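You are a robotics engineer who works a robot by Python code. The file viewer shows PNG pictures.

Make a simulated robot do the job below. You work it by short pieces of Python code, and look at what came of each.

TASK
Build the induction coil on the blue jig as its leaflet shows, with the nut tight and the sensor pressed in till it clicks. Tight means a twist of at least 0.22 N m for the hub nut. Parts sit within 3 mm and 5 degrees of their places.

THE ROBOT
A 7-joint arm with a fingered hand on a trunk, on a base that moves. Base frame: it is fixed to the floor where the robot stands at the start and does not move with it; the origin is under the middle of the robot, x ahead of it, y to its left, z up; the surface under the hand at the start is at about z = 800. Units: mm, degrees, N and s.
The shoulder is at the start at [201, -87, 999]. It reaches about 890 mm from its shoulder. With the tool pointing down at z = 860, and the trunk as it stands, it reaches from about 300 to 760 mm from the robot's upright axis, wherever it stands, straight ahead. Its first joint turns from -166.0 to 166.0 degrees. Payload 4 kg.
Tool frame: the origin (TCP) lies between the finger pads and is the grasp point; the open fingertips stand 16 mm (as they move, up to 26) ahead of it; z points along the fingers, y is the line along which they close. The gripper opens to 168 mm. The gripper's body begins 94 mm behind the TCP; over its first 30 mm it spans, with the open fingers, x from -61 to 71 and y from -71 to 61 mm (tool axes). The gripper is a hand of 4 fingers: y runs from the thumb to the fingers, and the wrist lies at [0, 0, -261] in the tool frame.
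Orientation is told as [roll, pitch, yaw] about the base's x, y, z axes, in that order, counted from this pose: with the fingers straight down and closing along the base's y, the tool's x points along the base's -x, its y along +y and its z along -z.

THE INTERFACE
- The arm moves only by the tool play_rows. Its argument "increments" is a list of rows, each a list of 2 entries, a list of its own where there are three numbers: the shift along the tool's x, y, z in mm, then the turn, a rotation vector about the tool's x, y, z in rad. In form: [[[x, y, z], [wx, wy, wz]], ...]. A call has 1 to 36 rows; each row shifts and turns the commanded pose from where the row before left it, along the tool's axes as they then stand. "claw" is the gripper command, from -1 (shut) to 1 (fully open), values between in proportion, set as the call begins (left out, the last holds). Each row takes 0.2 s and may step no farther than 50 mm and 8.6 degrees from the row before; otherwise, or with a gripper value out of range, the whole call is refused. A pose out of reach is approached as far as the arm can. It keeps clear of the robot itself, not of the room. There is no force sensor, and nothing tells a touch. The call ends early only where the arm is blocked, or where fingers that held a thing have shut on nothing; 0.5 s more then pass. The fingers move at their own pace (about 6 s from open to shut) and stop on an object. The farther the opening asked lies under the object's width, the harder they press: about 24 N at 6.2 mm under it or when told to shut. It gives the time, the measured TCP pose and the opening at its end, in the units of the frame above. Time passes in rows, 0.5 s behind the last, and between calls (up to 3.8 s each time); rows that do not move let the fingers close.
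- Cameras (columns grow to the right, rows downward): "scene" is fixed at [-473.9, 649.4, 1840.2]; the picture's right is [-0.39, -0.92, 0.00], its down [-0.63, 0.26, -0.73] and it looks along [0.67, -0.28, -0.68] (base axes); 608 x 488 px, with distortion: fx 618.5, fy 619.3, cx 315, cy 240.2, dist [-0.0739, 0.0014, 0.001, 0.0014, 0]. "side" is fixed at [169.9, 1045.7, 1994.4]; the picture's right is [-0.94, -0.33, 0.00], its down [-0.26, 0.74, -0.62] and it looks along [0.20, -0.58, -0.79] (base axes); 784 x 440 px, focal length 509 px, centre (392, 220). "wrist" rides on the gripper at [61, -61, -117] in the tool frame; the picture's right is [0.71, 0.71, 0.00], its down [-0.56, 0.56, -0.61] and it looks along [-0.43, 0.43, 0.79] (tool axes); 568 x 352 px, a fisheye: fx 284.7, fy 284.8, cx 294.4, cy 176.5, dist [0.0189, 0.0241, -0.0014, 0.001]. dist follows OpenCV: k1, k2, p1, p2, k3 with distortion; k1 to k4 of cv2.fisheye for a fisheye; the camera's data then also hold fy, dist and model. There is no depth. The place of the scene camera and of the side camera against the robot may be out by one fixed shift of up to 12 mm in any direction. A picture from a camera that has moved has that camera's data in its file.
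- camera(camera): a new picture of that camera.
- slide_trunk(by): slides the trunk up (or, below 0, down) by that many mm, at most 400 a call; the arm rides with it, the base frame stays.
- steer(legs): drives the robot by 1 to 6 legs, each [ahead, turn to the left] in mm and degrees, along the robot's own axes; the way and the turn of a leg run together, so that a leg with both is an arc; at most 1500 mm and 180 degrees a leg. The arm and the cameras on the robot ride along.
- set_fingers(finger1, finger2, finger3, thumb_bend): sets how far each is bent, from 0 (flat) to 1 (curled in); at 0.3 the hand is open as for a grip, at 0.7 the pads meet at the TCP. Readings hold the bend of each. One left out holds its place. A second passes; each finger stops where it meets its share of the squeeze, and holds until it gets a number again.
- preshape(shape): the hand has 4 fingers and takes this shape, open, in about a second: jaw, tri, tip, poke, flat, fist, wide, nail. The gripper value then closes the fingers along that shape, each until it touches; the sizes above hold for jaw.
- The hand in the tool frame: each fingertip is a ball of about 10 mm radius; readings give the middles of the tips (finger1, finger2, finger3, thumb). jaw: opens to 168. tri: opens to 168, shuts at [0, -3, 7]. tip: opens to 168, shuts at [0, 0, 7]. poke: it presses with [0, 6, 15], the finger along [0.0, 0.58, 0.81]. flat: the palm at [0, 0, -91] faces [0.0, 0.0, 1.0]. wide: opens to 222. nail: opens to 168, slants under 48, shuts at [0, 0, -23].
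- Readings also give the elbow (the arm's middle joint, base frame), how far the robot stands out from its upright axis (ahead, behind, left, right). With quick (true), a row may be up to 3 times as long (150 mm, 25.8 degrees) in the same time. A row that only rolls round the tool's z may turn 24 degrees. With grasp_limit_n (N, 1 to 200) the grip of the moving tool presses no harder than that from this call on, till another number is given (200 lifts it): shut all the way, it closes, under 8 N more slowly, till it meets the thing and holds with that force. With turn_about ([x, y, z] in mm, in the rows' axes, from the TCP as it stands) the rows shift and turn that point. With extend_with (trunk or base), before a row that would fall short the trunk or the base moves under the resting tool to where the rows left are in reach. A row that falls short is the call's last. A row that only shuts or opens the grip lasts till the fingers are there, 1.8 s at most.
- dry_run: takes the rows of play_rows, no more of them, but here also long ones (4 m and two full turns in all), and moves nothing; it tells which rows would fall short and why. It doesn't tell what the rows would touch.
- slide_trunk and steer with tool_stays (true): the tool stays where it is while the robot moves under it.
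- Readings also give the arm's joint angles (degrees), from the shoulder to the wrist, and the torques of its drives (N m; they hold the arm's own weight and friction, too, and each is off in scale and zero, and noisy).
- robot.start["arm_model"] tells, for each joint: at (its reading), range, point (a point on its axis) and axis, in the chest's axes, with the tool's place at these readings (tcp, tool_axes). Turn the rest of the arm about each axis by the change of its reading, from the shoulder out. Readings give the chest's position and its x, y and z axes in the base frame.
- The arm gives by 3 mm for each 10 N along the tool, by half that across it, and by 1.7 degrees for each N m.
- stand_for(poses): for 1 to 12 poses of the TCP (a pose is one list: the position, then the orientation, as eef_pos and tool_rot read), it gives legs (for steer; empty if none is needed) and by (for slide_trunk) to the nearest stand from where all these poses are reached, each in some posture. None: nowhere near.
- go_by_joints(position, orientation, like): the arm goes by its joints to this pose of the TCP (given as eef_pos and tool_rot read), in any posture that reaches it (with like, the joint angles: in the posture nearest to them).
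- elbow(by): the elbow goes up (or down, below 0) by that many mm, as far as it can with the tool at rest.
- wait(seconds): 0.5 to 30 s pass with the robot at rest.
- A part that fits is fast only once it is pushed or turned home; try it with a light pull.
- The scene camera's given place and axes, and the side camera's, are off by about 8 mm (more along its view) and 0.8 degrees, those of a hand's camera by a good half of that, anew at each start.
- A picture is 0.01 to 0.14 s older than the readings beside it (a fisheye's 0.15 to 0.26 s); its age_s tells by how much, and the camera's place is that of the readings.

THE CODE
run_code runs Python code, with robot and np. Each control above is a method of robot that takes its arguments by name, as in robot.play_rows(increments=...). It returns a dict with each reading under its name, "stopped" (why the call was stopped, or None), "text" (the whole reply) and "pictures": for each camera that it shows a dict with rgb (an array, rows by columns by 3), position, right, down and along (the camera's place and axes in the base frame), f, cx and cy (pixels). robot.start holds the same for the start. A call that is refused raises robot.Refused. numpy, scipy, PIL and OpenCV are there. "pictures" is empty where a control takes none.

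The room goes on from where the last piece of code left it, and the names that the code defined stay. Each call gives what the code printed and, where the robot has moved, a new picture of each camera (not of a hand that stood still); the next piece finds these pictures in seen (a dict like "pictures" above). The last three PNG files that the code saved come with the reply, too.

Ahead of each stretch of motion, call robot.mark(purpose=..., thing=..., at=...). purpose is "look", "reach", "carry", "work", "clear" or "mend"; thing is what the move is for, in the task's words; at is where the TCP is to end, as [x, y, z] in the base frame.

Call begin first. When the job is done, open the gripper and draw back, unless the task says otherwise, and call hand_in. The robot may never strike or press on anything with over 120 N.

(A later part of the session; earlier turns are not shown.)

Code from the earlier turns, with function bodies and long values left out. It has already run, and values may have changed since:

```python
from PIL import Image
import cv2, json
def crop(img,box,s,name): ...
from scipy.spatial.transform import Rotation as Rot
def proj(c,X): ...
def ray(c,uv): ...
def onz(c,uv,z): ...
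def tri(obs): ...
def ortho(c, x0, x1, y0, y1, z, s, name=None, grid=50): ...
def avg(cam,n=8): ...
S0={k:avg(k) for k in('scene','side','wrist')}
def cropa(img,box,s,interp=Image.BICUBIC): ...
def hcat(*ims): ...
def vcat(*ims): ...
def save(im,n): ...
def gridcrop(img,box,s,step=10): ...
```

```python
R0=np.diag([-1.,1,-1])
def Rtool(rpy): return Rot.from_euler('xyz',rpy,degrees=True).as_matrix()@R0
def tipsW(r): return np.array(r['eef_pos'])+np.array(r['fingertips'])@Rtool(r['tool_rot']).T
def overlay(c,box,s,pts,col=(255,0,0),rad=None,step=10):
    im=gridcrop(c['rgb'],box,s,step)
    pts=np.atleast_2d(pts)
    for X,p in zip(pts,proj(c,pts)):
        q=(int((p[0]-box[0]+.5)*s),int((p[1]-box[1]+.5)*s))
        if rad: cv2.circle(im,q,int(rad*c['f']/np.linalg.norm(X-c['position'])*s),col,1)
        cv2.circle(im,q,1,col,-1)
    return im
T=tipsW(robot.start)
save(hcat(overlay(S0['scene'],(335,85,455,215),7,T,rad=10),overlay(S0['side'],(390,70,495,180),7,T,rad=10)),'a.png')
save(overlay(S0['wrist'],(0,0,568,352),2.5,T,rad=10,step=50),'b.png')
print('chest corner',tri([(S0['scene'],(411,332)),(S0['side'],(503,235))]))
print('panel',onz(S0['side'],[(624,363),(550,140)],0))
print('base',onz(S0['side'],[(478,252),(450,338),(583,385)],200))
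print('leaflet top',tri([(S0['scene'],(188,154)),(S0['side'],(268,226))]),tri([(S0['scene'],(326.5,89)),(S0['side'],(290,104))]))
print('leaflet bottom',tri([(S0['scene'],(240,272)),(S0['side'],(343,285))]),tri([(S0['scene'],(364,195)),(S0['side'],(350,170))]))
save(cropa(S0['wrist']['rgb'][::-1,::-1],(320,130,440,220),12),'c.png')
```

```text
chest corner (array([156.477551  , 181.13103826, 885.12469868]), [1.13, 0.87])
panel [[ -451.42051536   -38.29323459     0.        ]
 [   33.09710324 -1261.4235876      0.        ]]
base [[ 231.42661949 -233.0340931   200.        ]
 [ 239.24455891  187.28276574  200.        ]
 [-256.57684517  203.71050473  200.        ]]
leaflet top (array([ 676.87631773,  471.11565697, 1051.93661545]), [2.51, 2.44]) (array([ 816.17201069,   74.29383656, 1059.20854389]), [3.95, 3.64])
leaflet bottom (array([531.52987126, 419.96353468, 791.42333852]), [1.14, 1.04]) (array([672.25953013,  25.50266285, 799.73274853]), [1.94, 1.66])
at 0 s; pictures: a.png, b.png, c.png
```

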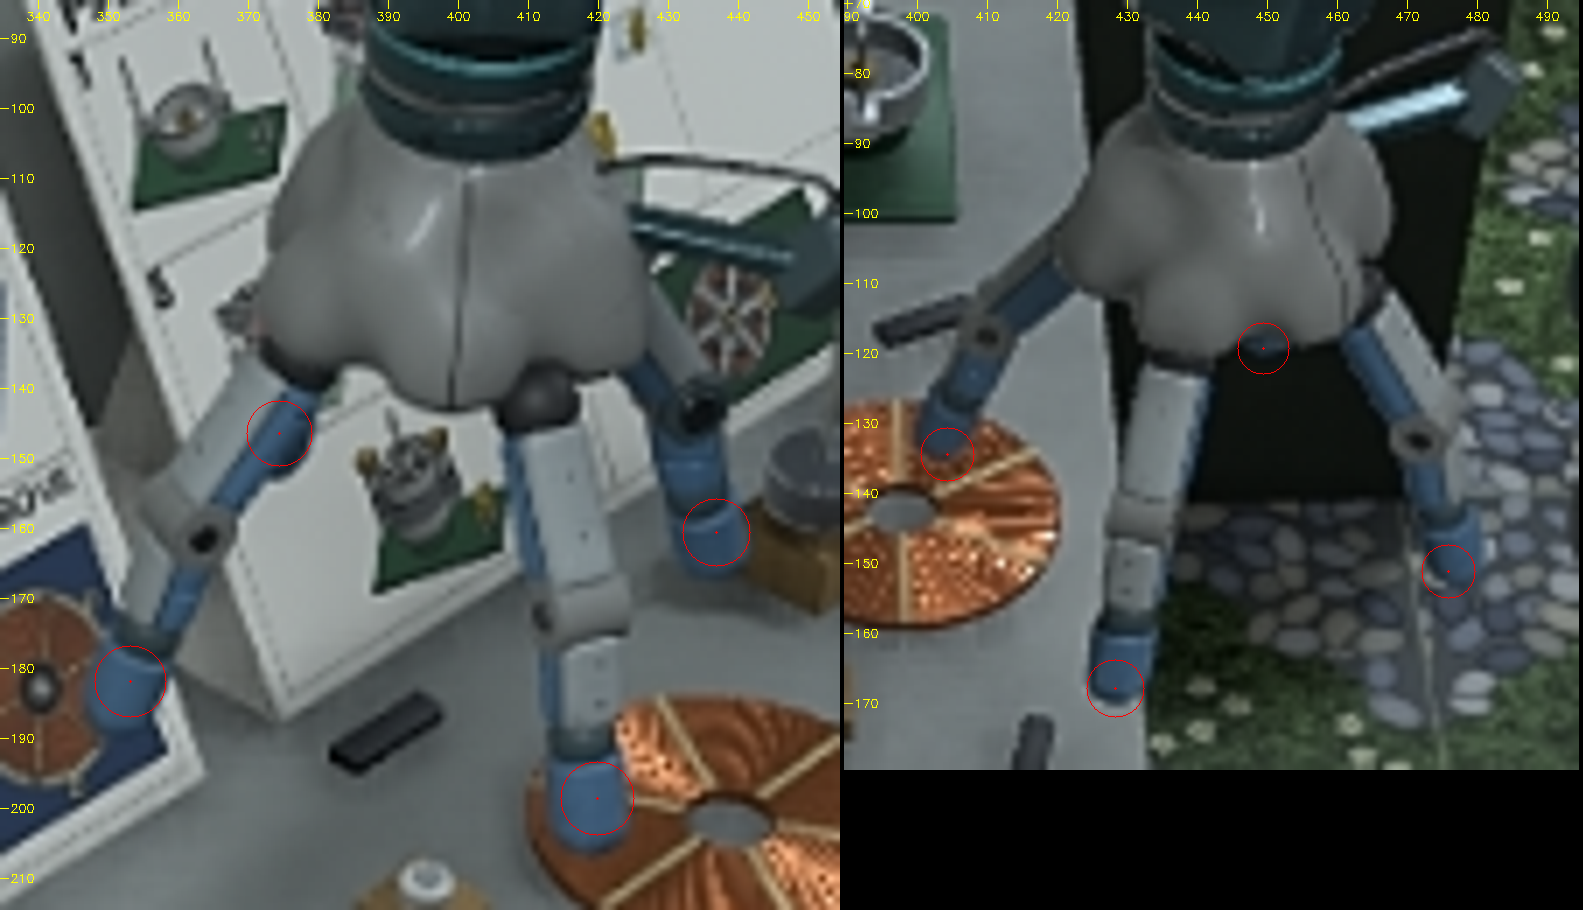

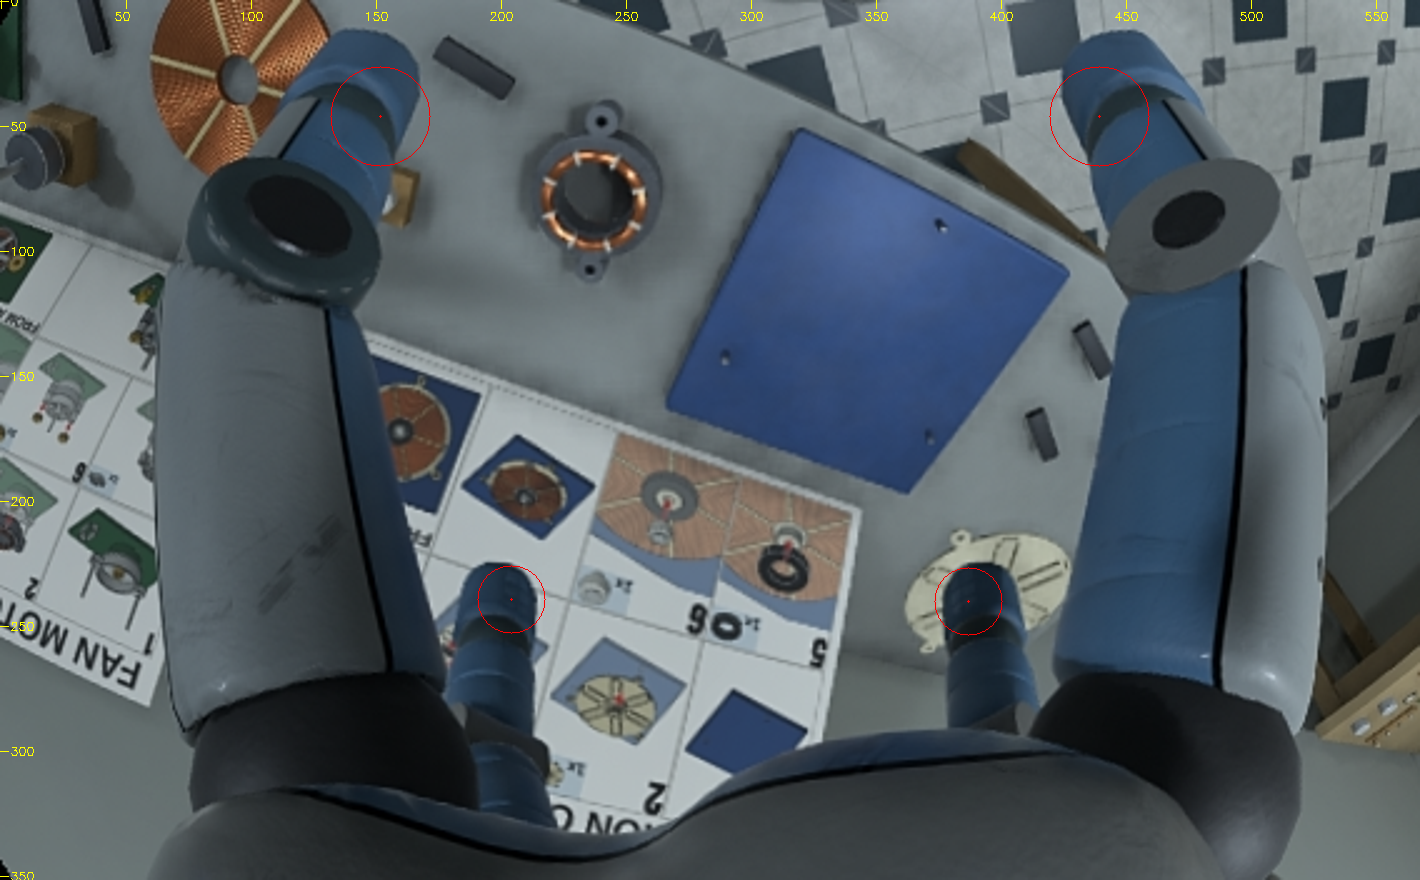

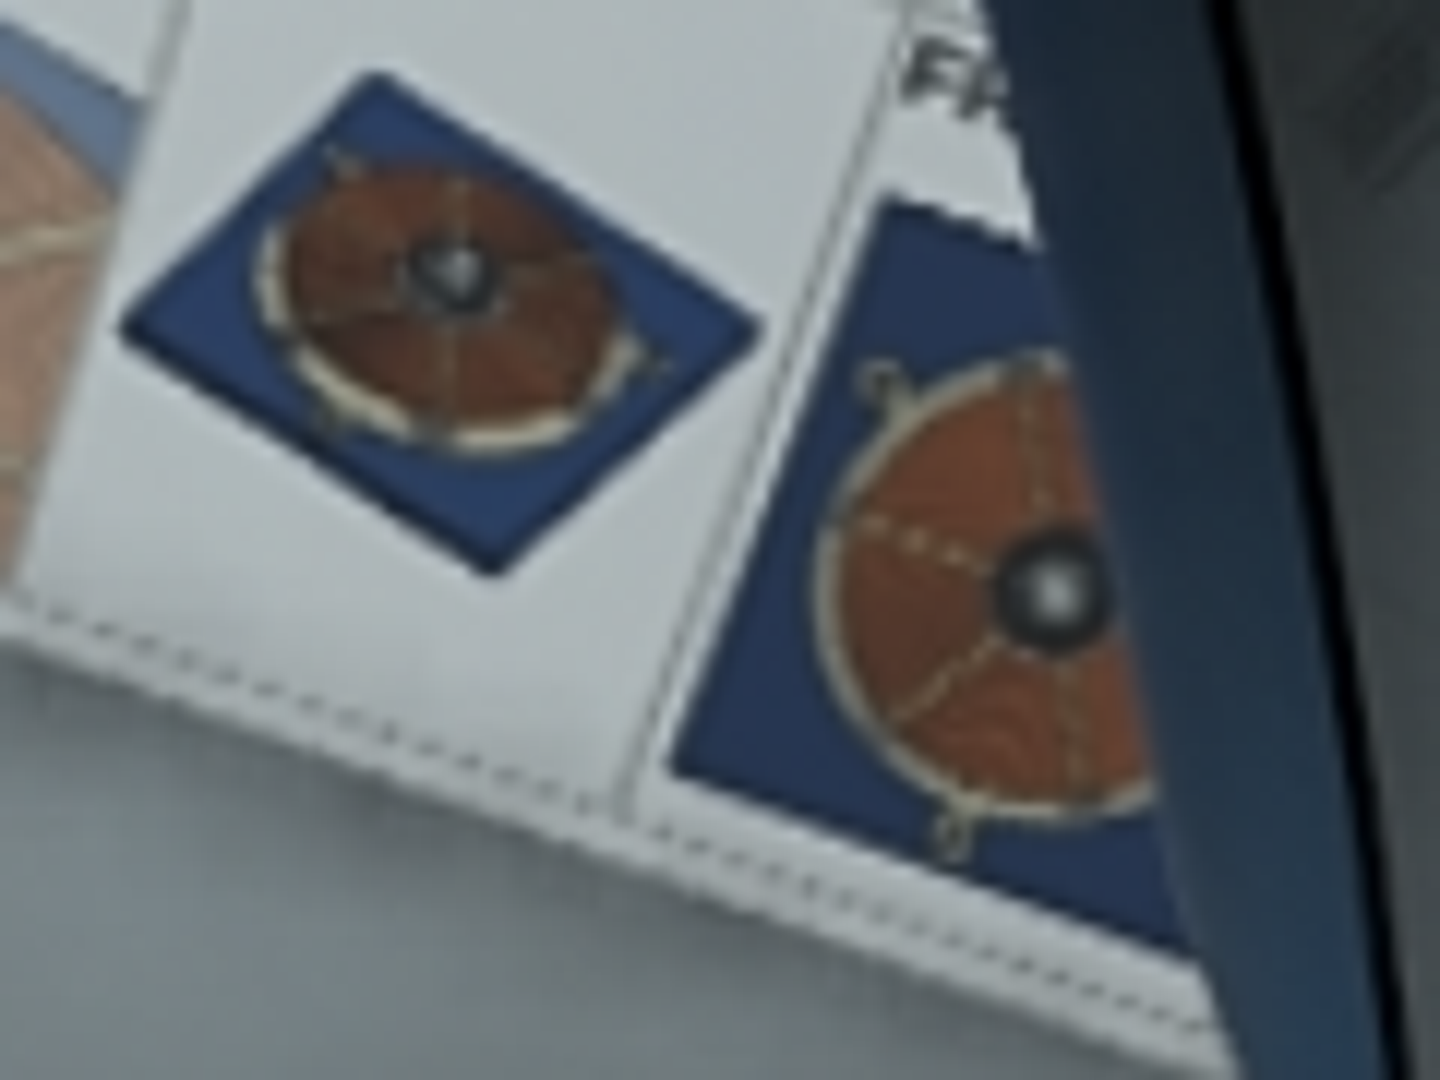

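```python
from scipy.optimize import least_squares
def px(box0,s,q,off=0): return (box0[0]+(q[0]-off)/s-.5, box0[1]+q[1]/s-.5)
VIEWS={}; OBS=[]
def addview(name,c,kind,r=None,epoch=0):
    VIEWS[name]=dict(c=c,kind=kind,r=r,epoch=epoch)
def addobs(view,box0,s,d,off=0,sig=0.4):
    for k,q in d.items():
        OBS[:]=[o for o in OBS if not(o[0]==view and o[1]==k)]
        OBS.append((view,k,np.array(px(box0,s,q,off)),sig))
addview('scene',S0['scene'],'scene');addview('side',S0['side'],'side');addview('w0',S0['wrist'],'wrist',robot.start,0)
addobs('scene',(235,225),8,dict(jBR=(584,120),jBL=(54,466),jFL=(572,905),jFR=(1105,502),pA=(671,222),pB=(242,508),pC=(816,634),sB=(991,95),sF=(1269,208)))
addobs('side',(335,180),8,dict(jBR=(177,383),jFR=(790,376),jFL=(832,877),jBL=(167,886),pA=(350,404),pB=(353,808),pC=(773,591),sB=(431,167),sF=(673,116)))
addobs('w0',(160,0),5,dict(jFR=(797,257),jFL=(1341,545),jBL=(1016,991),jBR=(533,818),pC=(1087,457),pA=(651,722),pB=(1063,882),sF=(402,242),sB=(380,540),eR=(1122,1076),b5=(148,138),b1=(1285,873),b2=(1387,704)))
addobs('scene',(118,262),8,dict(eB=(209,119),eR=(704,273),eF=(174,562),hub=(348,249)))
addobs('side',(272,310),8,dict(eB=(874,299),eR=(1377,82),eF=(1307,598),hub=(1177,283)),804)
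addobs('scene',(375,175),8,dict(coil=(515,215),sens=(167,281),b4=(122,110),b5=(323,522),b6=(799,62)))
addobs('side',(350,120),8,dict(coil=(1309,180),sens=(1209,372),b4=(1001,272),b5=(1456,467)),924)
addobs('scene',(188,315),8,dict(b1=(426,85),b2=(659,237),b3=(308,272),nut=(154,558)))
addobs('side',(378,298),8,dict(b1=(934,158),b2=(1191,118),b3=(1028,337),nut=(1189,590)),820)
addobs('w0',(0,0),2.5,dict(coil=(238,80)),sig=0.7)
KNOWN=[]  # (view, X, uv, sig)
for i,q in ((0,(590,812)),(1,(122,692)),(3,(712,540))): KNOWN.append(('scene',T[i],np.array(px((335,85),7,q)),1.0))
for i,q in ((0,(1450,560)),(1,(1117,675)),(2,(944,436))): KNOWN.append(('side',T[i],np.array(px((390,70),7,q,844)),1.0))
def corr(c,p):
    A=np.array([c['right'],c['down'],c['along']],float).T
    u,_,vt=np.linalg.svd(A);A=u@vt
    d=dict(c);d['position']=np.asarray(c['position'])+A@p[:3]
    B=A@Rot.from_rotvec(np.radians(p[3:6])).as_matrix()
    d['right'],d['down'],d['along']=B.T
    return d
CAL={k:np.zeros(6) for k in('scene','side','wrist')};VC={};PT={}
SAMEZ=[['jBR','jBL','jFL','jFR'],['pA','pB','pC'],['b1','b2','b3','b4','b5','b6'],['eB','eR','eF'],['sB','sF']]
def cam(v):
    V=VIEWS[v];c=corr(V['c'],CAL[V['kind']])
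    return corr(c,VC[v]) if v in VC else c
def BA(verbose=True):
    names=sorted({o[1] for o in OBS});wv=[v for v in VIEWS if VIEWS[v]['kind']=='wrist' and any(o[0]==v for o in OBS)]
    for n in names:
        if n not in PT:
            ob=[(cam(o[0]),o[2]) for o in OBS if o[1]==n]
            PT[n]=tri(ob)[0] if len(ob)>1 else onz(ob[0][0],ob[0][1],803)[0]
    x0=np.r_[CAL['scene'],CAL['side'],CAL['wrist'],np.concatenate([VC.get(v,np.zeros(6)) for v in wv]),np.concatenate([PT[n] for n in names])]
    idx={n:i for i,n in enumerate(names)}
    byv={v:[o for o in OBS if o[0]==v] for v in VIEWS}
    def f(x,rep=False):
        cal=dict(scene=x[:6],side=x[6:12],wrist=x[12:18]);vc={v:x[18+6*i:24+6*i] for i,v in enumerate(wv)};X=x[18+6*len(wv):].reshape(-1,3)
        res=[cal['scene']/[9,9,14,.7,.7,.7],cal['side']/[9,9,14,.7,.7,.7],cal['wrist']/[4,4,7,.45,.45,.45]]
        for v in wv: res.append(vc[v]/np.array([.5,.5,.5,.1,.1,.1])/VIEWS[v].get('loose',1))
        for v,os in byv.items():
            kn=[k for k in KNOWN if k[0]==v]
            if not os and not kn: continue
            c=corr(VIEWS[v]['c'],cal[VIEWS[v]['kind']])
            if v in vc: c=corr(c,vc[v])
            if os:
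                e=proj(c,X[[idx[o[1]] for o in os]])-np.array([o[2] for o in os])
                res.append((e/np.array([o[3] for o in os])[:,None]).ravel())
                if rep: print(v,'rms %.2f'%np.sqrt((e**2).mean()),[(o[1],q.round(1).tolist()) for o,q in zip(os,e) if np.abs(q).max()>2.2*o[3]])
            for k in kn: res.append((proj(c,k[1])[0]-k[2])/k[3])
        for g in SAMEZ:
            z=np.array([X[idx[n],2] for n in g if n in idx])
            if len(z): res.append((z-z.mean())/0.15)
        res.append((X[:,2]-810)/300)
        return np.concatenate(res)
    s=least_squares(f,x0,loss='soft_l1',f_scale=2);x=s.x
    sd=np.sqrt(np.diag(np.linalg.inv(s.jac.T@s.jac)))
    CAL.update(scene=x[:6],side=x[6:12],wrist=x[12:18])
    for i,v in enumerate(wv): VC[v]=x[18+6*i:24+6*i]
    for n,X in zip(names,x[18+6*len(wv):].reshape(-1,3)): PT[n]=X
    f(x,True)
    print({k:v.round(2).tolist() for k,v in CAL.items()},'sd wrist',sd[12:18].round(2))
    if verbose:
        print({k:v.round(2).tolist() for k,v in VC.items()})
        for n,q in zip(names,sd[18+6*len(wv):].reshape(-1,3)):
            if not n.startswith('_'): print(n,PT[n].round(1),q.round(1))
np.set_printoptions(suppress=True,linewidth=160)
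BA()
print(onz(cam('side'),[(503,235),(512,180),(500,215)],885),onz(cam('scene'),[(411,332),(460,303),(435,313)],885))
```

```text
scene rms 0.17 []
side rms 0.14 []
w0 rms 0.19 []
{'scene': [5.16, -3.51, -7.31, -0.01, -0.19, 0.21], 'side': [-3.56, 1.61, 14.94, -0.15, 0.28, -0.4], 'wrist': [1.16, 3.79, 6.12, 0.21, -0.05, 0.09]} sd wrist [2.95 2.53 2.2  0.28 0.28 0.25]
{'w0': [0.02, 0.05, 0.03, 0.01, -0.0, 0.0]}
b1 [368.5 471.4 804.7] [2.9 3.  3.8]
b2 [296.1 430.6 804.7] [2.7 2.7 3.8]
b3 [320.4 519.3 804.7] [3.  3.2 3.8]
b4 [664.9 -46.  804.7] [4.1 3.9 3.8]
b5 [457.7  -7.1 804.7] [2.7 3.  3.8]
b6 [ 598.  -273.8  804.7] [4.5 5.3 3.8]
coil [ 564.8 -140.5  804.2] [4.  4.5 4.8]
eB [598.5 638.5 802.9] [4.3 4.1 4. ]
eF [436.9 679.6 802.9] [3.7 4.2 4. ]
eR [482.4 519.3 802.9] [3.3 3.3 4. ]
hub [506.4 612.1 828.4] [3.8 3.8 4.3]
jBL [482.5 434.  811.1] [3.1 2.9 3.7]
jBR [556.9 240.2 811. ] [3.2 2.5 3.6]
jFL [278.1 356.1 811. ] [2.4 2.4 3.6]
jFR [352.1 160.9 811. ] [2.2 2.3 3.6]
nut [249.  580.5 807.3] [3.2 3.5 4. ]
pA [491.7 237.3 824.9] [2.8 2.4 3.5]
pB [432.6 392.5 824.9] [2.8 2.6 3.5]
pC [327.6 263.6 824.9] [2.3 2.2 3.5]
sB [500.9 128.6 829.2] [2.8 2.5 3.6]
sF [424.5  73.4 829.2] [2.4 2.5 3.6]
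sens [559.8  -5.2 824. ] [3.7 3.7 4.4]
[[156.22915026 181.26563729 885.        ]
 [172.88067418 -23.58345567 885.        ]
 [178.24763387 116.70505525 885.        ]] [[156.17704826 180.95998529 885.        ]
 [182.89760892  50.96958436 885.        ]
 [179.91496588 112.30868111 885.        ]]
at 0 s; pictures: none, as the robot has not moved
```

```python
robot.mark(purpose='reach',thing='coil carrier',at=[506,612,830])
r=robot.steer(legs=[[100,25]])
print(r['text']);LAST=r
print(r['pictures'].keys())
W1=avg('wrist');print({k:v for k,v in W1.items() if k!='rgb'})
save(gridcrop(W1['rgb'],(0,0,568,352),2.5,50),'a.png')
```

```text
time_s: 1.8
eef_pos: [384.3, 285.8, 1119.3]
tool_rot: [0.0, -0.1, 24.2]
finger_gap: 168.0
shape: jaw
bend: [0.3, 0.3, 0.3, 0.3]
fingertips: [[92.7, -0.9, 6.8], [-1.1, 92.5, 6.8], [-92.3, 0.6, 7.0], [0.2, -93.1, 7.0]]
joint angles: [31.7, -78.4, -10.8, 100.7, -17.8, 90.1, -25.5]
joint torques: [0.49, -0.44, -6.17, -6.19, -0.08, -0.06, -0.04]
elbow: [314.4, 10.9, 1342.1]
trunk travel left (down, up): [-563.0, 27.0]
robot x, y, heading: [98.7, 23.0, 24.3]
stands out: [474.0, 255.0, 267.0, 267.0]
chest position: [97.6, 20.8, 1079.8]
chest axes: [[0.9121, 0.4099, 0.0001], [-0.4099, 0.9121, 0.0001], [0.0, -0.0002, 1.0]]
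dict_keys([])
{'position': array([ 352.8,  205.1, 1235.6]), 'right': array([-0.9351,  0.3543,  0.0011]), 'down': array([0.2798, 0.7367, 0.6157]), 'along': array([ 0.2174,  0.576 , -0.7881]), 'f': 284.7, 'cx': 294.4, 'cy': 176.5, 'fy': 284.8, 'dist': array([ 0.0189,  0.0241, -0.0014,  0.001 ]), 'model': 'fisheye', 'age_s': 0.251, 'sd': 5.727284663902613}
at 2 s; pictures: scene, wrist, side, a.png
```

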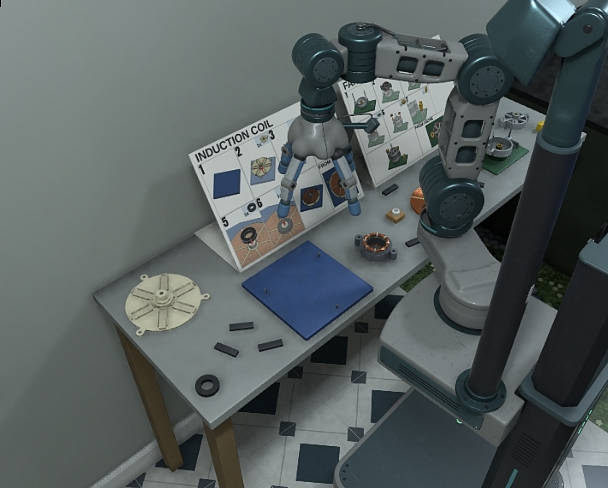

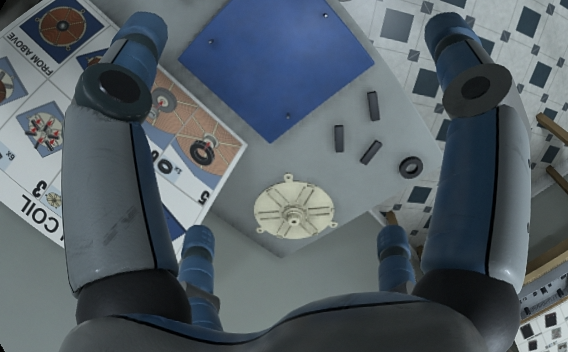

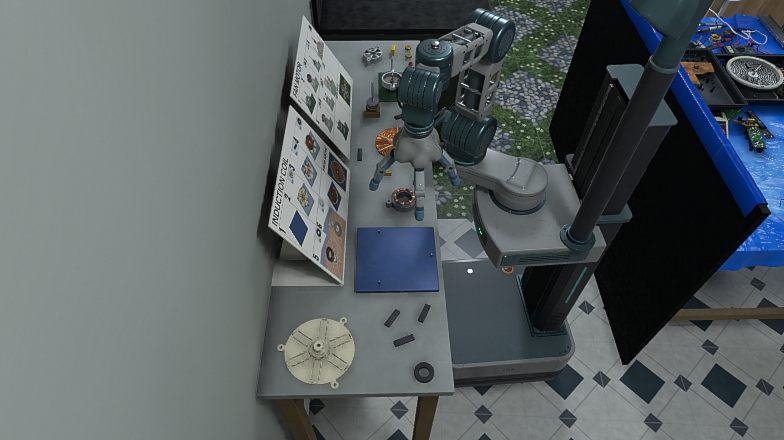

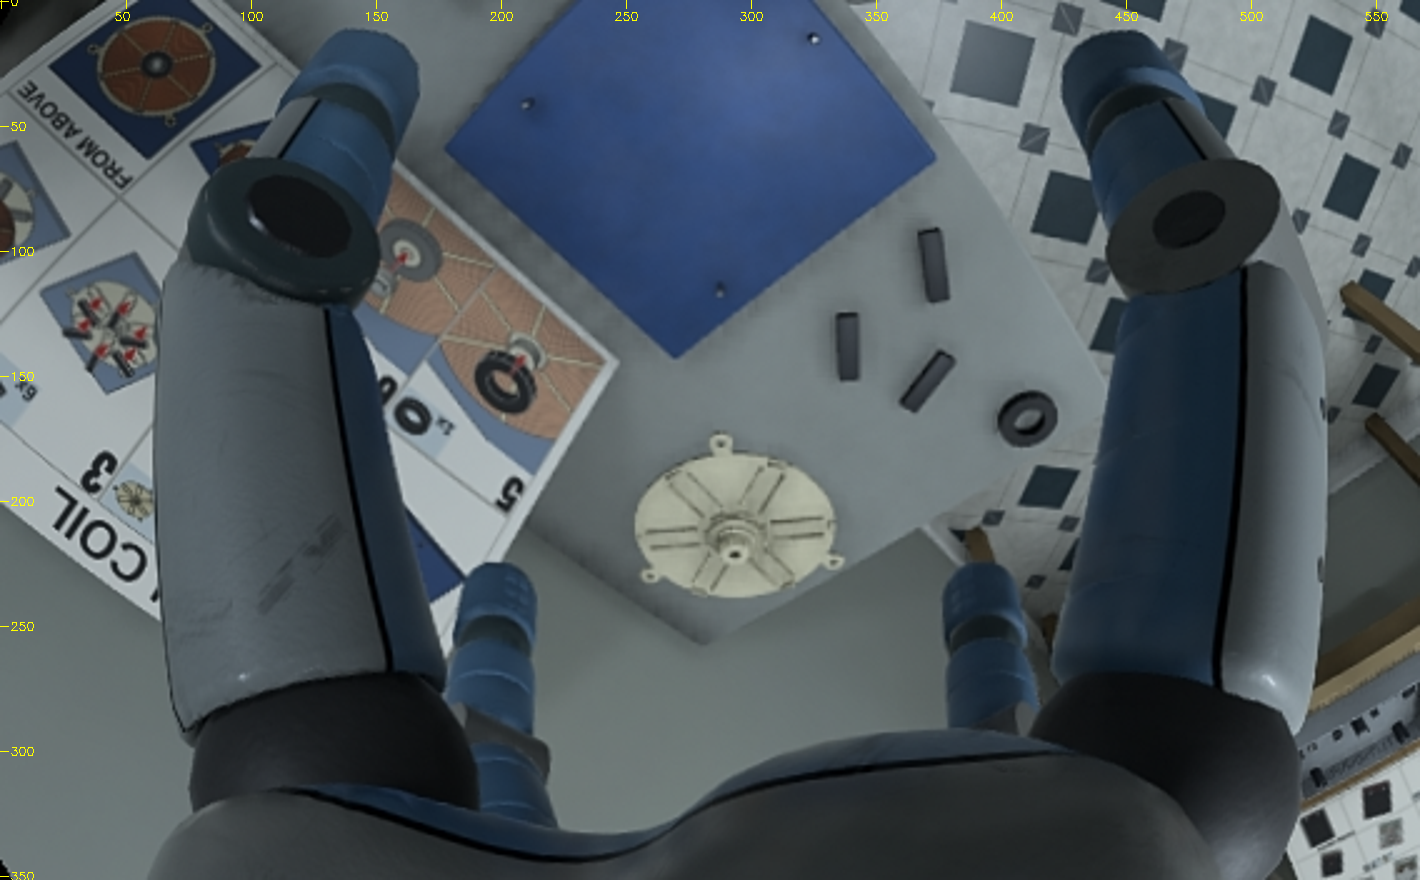

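```python
W1=avg('wrist',12);print({k:v for k,v in W1.items() if k in('position','sd','right','along')})
addview('w1',W1,'wrist',LAST)
save(gridcrop(W1['rgb'],(170,0,430,150),6),'a.png')
save(gridcrop(W1['rgb'],(240,120,430,265),8),'b.png')
save(cropa(W1['rgb'][::-1,::-1],(448,180,568,352),7),'c.png')
```

```text
{'position': array([ 352.8,  205.1, 1235.6]), 'right': array([-0.9351,  0.3543,  0.0011]), 'along': array([ 0.2174,  0.576 , -0.7881]), 'sd': 4.331835818943531}
at 2 s; pictures: a.png, b.png, c.png
```

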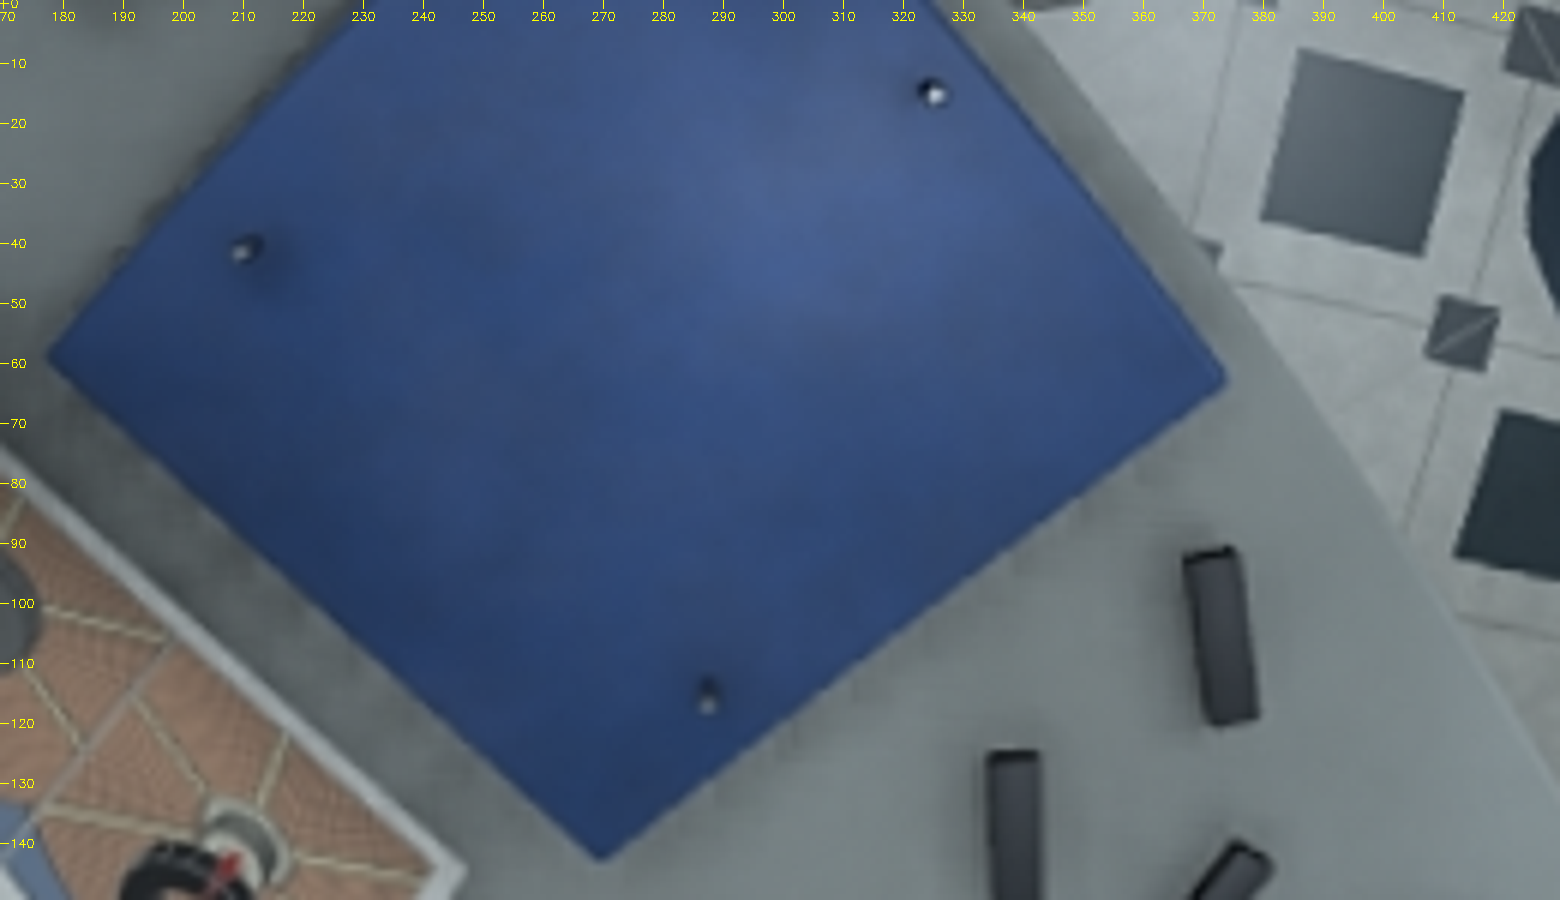

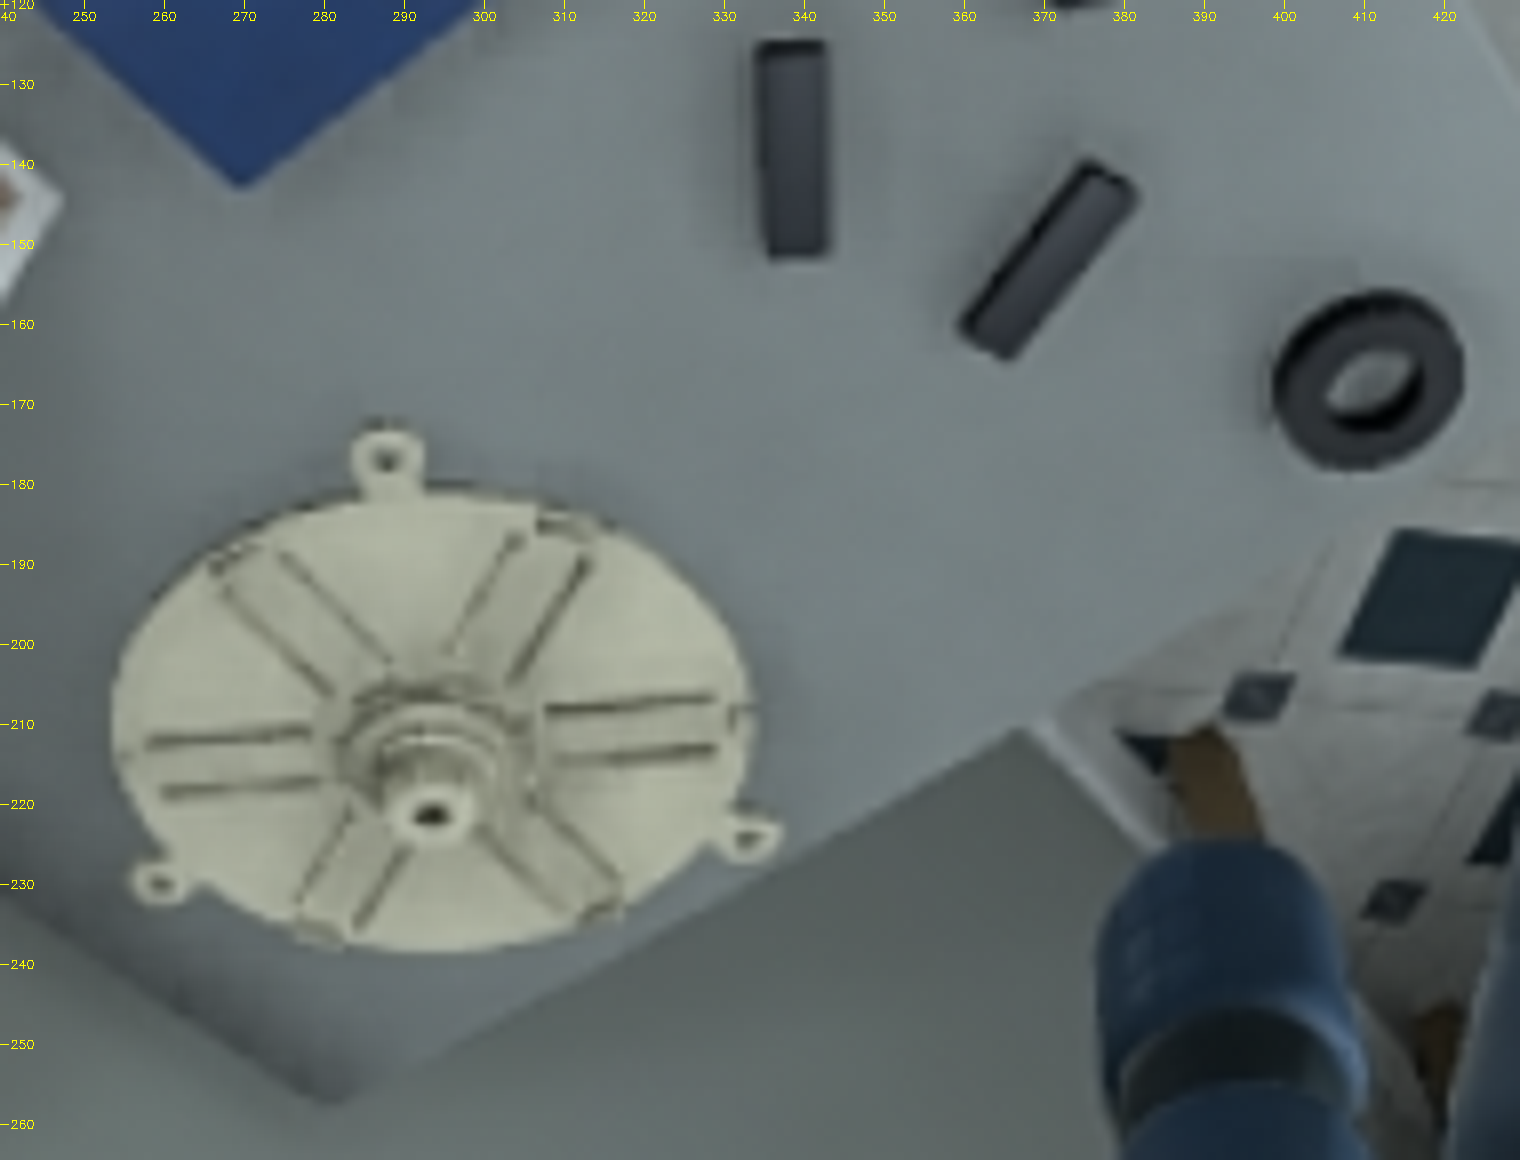

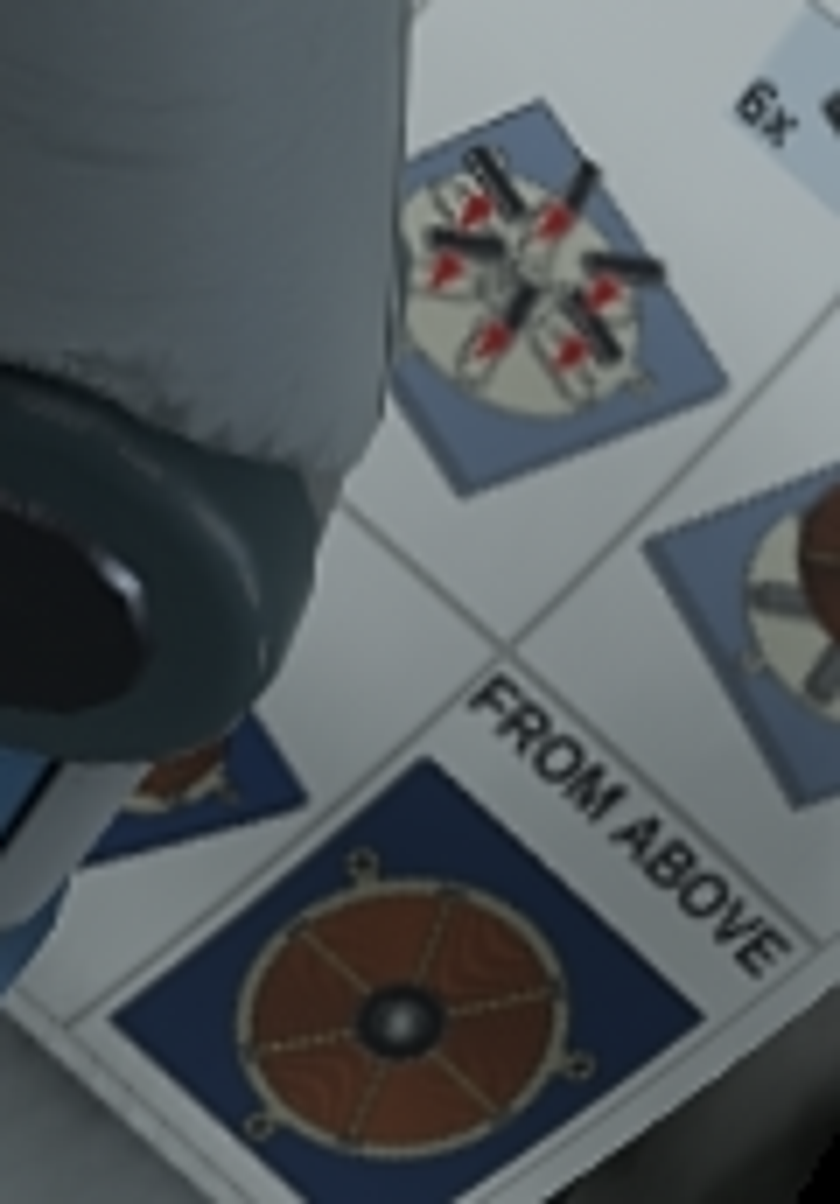

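```python
addobs('w1',(170,0),6,dict(jBR=(44,357),jBL=(600,864),jFL=(1231,381),pA=(240,253),pB=(709,706),pC=(936,95),b2=(1222,641)))
addobs('w1',(240,120),8,dict(b1=(795,158),b3=(1052,266),nut=(1374,390),eR=(388,461),eB=(160,885),eF=(747,838),hub=(432,816)))
BA()
def tcp_from_cam(c):
    A=np.array([c['right'],c['down'],c['along']],float).T
    u,_,vt=np.linalg.svd(A);A=u@vt
    R=A@ACT.T
    return np.asarray(c['position'])-R@PCT,R
s38,c38=np.sin(np.radians(38)),np.cos(np.radians(38));h=np.sqrt(.5)
ACT=np.array([[h,h,0],[-h*c38,h*c38,-s38],[-h*s38,h*s38,c38]]).T;PCT=np.array([61.,-61,-117])
def rpy(R): return Rot.from_matrix(R@R0.T).as_euler('xyz',degrees=True)
for v in('w0','w1'):
    p,R=tcp_from_cam(VIEWS[v]['c']);print(p.round(2),rpy(R).round(2),VIEWS[v]['r']['eef_pos'],VIEWS[v]['r']['tool_rot'])
def mkpath(start,wps,vmax=42,wmax=8.0,acc=16,wacc=4,blend=40,vend=None):
    """start, wps: [x,y,z,roll,pitch,yaw]; smooth path with rounded corners, returns poses per row"""
    Q=np.array([start]+list(wps),float);pts=[Q[0]]
    def ln(d): return max(np.linalg.norm(d[:3]),np.linalg.norm(d[3:])*vmax/wmax)
    for i in range(1,len(Q)):
        if i<len(Q)-1:
            d0=Q[i]-Q[i-1];d1=Q[i+1]-Q[i]
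            a=Q[i]-d0*min(.5,blend/max(np.linalg.norm(d0[:3]),1e-6));b=Q[i]+d1*min(.5,blend/max(np.linalg.norm(d1[:3]),1e-6))
            s0=pts[-1]
            pts+=[s0+(a-s0)*t for t in np.linspace(0,1,60)[1:]]
            pts+=[(1-t)**2*a+2*t*(1-t)*Q[i]+t*t*b for t in np.linspace(0,1,40)[1:]]
        else:
            s0=pts[-1];pts+=[s0+(Q[i]-s0)*t for t in np.linspace(0,1,60)[1:]]
    pts=np.array(pts);s=np.r_[0,np.cumsum([ln(d)+1e-9 for d in np.diff(pts,axis=0)])];L=s[-1]
    for n in range(1,200):
        k=np.arange(n);v=np.minimum(vmax,np.minimum(acc*(k+.6),(vend or acc*.6)+acc*(n-1-k)*(0.7 if vend else 1)))
        if v.sum()>=L: break
    ss=np.cumsum(v)*L/v.sum()
    return np.array([[np.interp(x,s,pts[:,j]) for j in range(6)] for x in ss])
def mkrows(start,poses):
    rows=[];p=np.array(start[:3],float);R=Rtool(start[3:])
    for q in poses:
        R2=Rtool(q[3:]);rows.append([(R.T@(q[:3]-p)).round(4).tolist(),Rot.from_matrix(R.T@R2).as_rotvec().round(7).tolist()]);p=np.array(q[:3]);R=R2
    return rows
def meas():
    c=robot.camera(camera='wrist')['pictures']['wrist'];p,R=tcp_from_cam(c);return np.r_[p,rpy(R)]
CMD=meas();print(CMD)
ps=mkpath(CMD,[[506,612,900,0,0,-29],[506,612,830,0,0,-29]]);print(len(ps))
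print(robot.dry_run(increments=mkrows(CMD,ps))['text'])
```

```text
scene rms 0.17 []
side rms 0.15 []
w0 rms 0.22 []
w1 rms 0.13 []
{'scene': [4.83, -4.16, -6.43, -0.02, -0.19, 0.3], 'side': [-5.08, 0.51, 15.8, -0.19, 0.35, -0.33], 'wrist': [0.46, 3.4, 7.01, 0.18, 0.13, 0.15]} sd wrist [2.5  2.24 1.62 0.22 0.24 0.22]
{'w0': [-0.04, 0.19, -0.17, -0.02, -0.04, 0.07], 'w1': [0.05, -0.14, 0.21, 0.03, 0.05, -0.07]}
b1 [368.5 471.9 806. ] [2.6 2.3 3.5]
b2 [296.4 430.9 806. ] [2.3 2.1 3.5]
b3 [320.3 519.7 806.1] [2.6 2.5 3.5]
b4 [663.4 -45.  806. ] [3.9 3.6 3.5]
b5 [456.8  -5.8 806.1] [2.5 2.7 3.5]
b6 [ 596. -272.  806.] [4.1 4.8 3.5]
coil [ 563.  -138.6  805.8] [3.7 4.1 4.5]
eB [598.7 638.3 804.1] [4.  3.4 3.7]
eF [437.6 679.4 804.1] [3.4 3.4 3.7]
eR [482.3 519.5 804.1] [3.1 2.6 3.7]
hub [506.3 612.2 830.3] [3.4 3.1 3.6]
jBL [482.6 434.3 812.1] [2.9 2.3 3.5]
jBR [556.2 239.9 812.1] [3.  2.1 3.5]
jFL [278.1 356.8 812.1] [2.  1.8 3.4]
jFR [351.9 161.5 812. ] [2.  1.9 3.4]
nut [249.5 581.  808.9] [2.7 2.8 3.7]
pA [491.4 237.5 825.7] [2.6 2.  3.4]
pB [432.6 392.8 825.7] [2.6 2.  3.4]
pC [327.7 264.1 825.7] [1.9 1.7 3.4]
sB [500.3 129.1 830.1] [2.7 2.2 3.4]
sF [424.1  74.2 830.1] [2.2 2.2 3.4]
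sens [558.7  -4.3 825.1] [3.5 3.4 4.3]
[ 368.09  124.03 1118.11] [-0.09 -0.    0.01] [368.3, 125.6, 1118.3] [-0.1, 0.0, 0.0]
[ 383.25  285.81 1118.6 ] [ 0.04  0.04 24.25] [384.3, 285.8, 1119.3] [0.0, -0.1, 24.2]
[ 383.24959138  285.81166129 1118.59807644    0.04173017    0.04359788   24.24850412]
14
every row is in reach
fingertips at the last pose, as now bent (base frame): [[426.0, 656.0, 823.0], [552.0, 692.0, 823.0], [588.0, 566.0, 823.0], [462.0, 530.0, 823.0]]
at 2 s; pictures: scene, wrist, side
```

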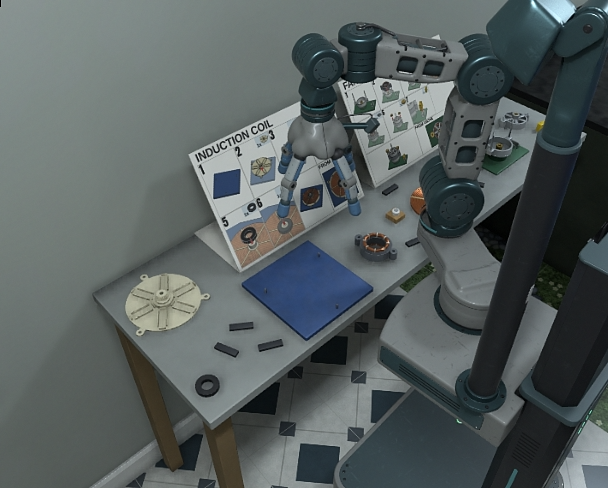

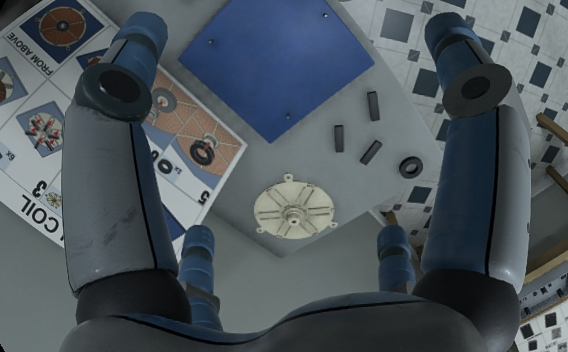

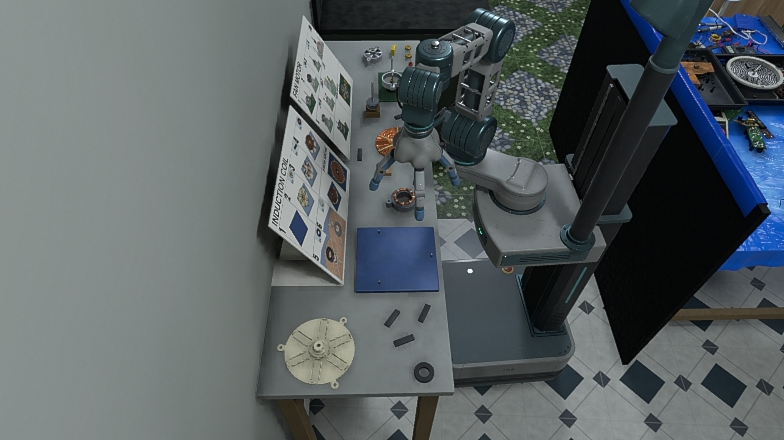

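```python
def clawfor(g): return float(np.clip(2*g/168-1,-1,1))
def show(r):
    print({k:r.get(k) for k in('time_s','stopped','eef_pos','tool_rot','finger_gap','bend','fingertips','joint angles','joint torques','trunk travel left (down, up)')})
LOG=[]
def play(poses,quiet=False,**kw):
    global CMD,LAST
    poses=np.array(poses,float)
    r=robot.play_rows(increments=mkrows(CMD,poses),**kw);LAST=r;CMD=poses[-1].copy()
    m=meas();LOG.append((CMD.copy(),m,{k:v for k,v in r.items() if k!='pictures'}))
    if not quiet: show(r)
    if r['stopped']: print('STOPPED',r['text'])
    d=m-CMD;d[3:]=(d[3:]+180)%360-180
    print('cmd',CMD.round(1),'meas-cmd',d.round(2))
    return r
def go(wps,hold=0,pk={},**kw):
    ps=mkpath(CMD,wps,**pk)
    return play(list(ps)+[ps[-1]]*hold,**kw)
def look(name,n=8):
    c=avg('wrist',n);addview(name,c,'wrist',LAST);return cam(name)
robot.mark(purpose='reach',thing='coil carrier',at=[506,612,835])
r=go([[500,600,935,0,0,-27],[506,612,885,0,0,-29]],pk=dict(vmax=36),claw=clawfor(70))
print(r['text'])
c=look('w2');save(overlay(c,(0,0,568,352),2.8,[PT[k] for k in('eB','eF','eR','hub')],step=50),'a.png')
```

```text
{'time_s': 5.2, 'stopped': None, 'eef_pos': [507.0, 611.2, 884.8], 'tool_rot': [0.1, -0.1, -29.1], 'finger_gap': 68.9, 'bend': [0.54, 0.54, 0.54, 0.53], 'fingertips': [[44.0, 0.3, 6.9], [0.0, 44.4, 8.1], [-43.9, 0.8, 7.2], [-0.7, -45.2, 7.6]], 'joint angles': [-15.0, -24.7, 53.1, 56.3, 0.4, 70.6, 2.8], 'joint torques': [0.1, -0.81, -18.31, -6.1, 0.02, 0.0, -0.01], 'trunk travel left (down, up)': [-563.0, 27.0]}
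cmd [506. 612. 885.   0.   0. -29.] meas-cmd [ 1.61  0.14 -0.41 -0.07 -0.06 -0.1 ]
time_s: 5.2
eef_pos: [507.0, 611.2, 884.8]
tool_rot: [0.1, -0.1, -29.1]
finger_gap: 68.9
shape: jaw
bend: [0.54, 0.54, 0.54, 0.53]
fingertips: [[44.0, 0.3, 6.9], [0.0, 44.4, 8.1], [-43.9, 0.8, 7.2], [-0.7, -45.2, 7.6]]
joint angles: [-15.0, -24.7, 53.1, 56.3, 0.4, 70.6, 2.8]
joint torques: [0.1, -0.81, -18.31, -6.1, 0.02, 0.0, -0.01]
elbow: [382.4, 356.8, 1207.1]
joints allow a turn about the tool's z of: [180.0, -230.0]
trunk travel left (down, up): [-563.0, 27.0]
robot x, y, heading: [98.5, 22.9, 24.3]
stands out: [691.0, 255.0, 447.0, 267.0]
chest position: [97.3, 20.9, 1079.9]
chest axes: [[0.9121, 0.4099, 0.0001], [-0.4099, 0.9121, -0.0001], [-0.0001, 0.0001, 1.0]]
at 5 s; pictures: scene, wrist, side, a.png
```

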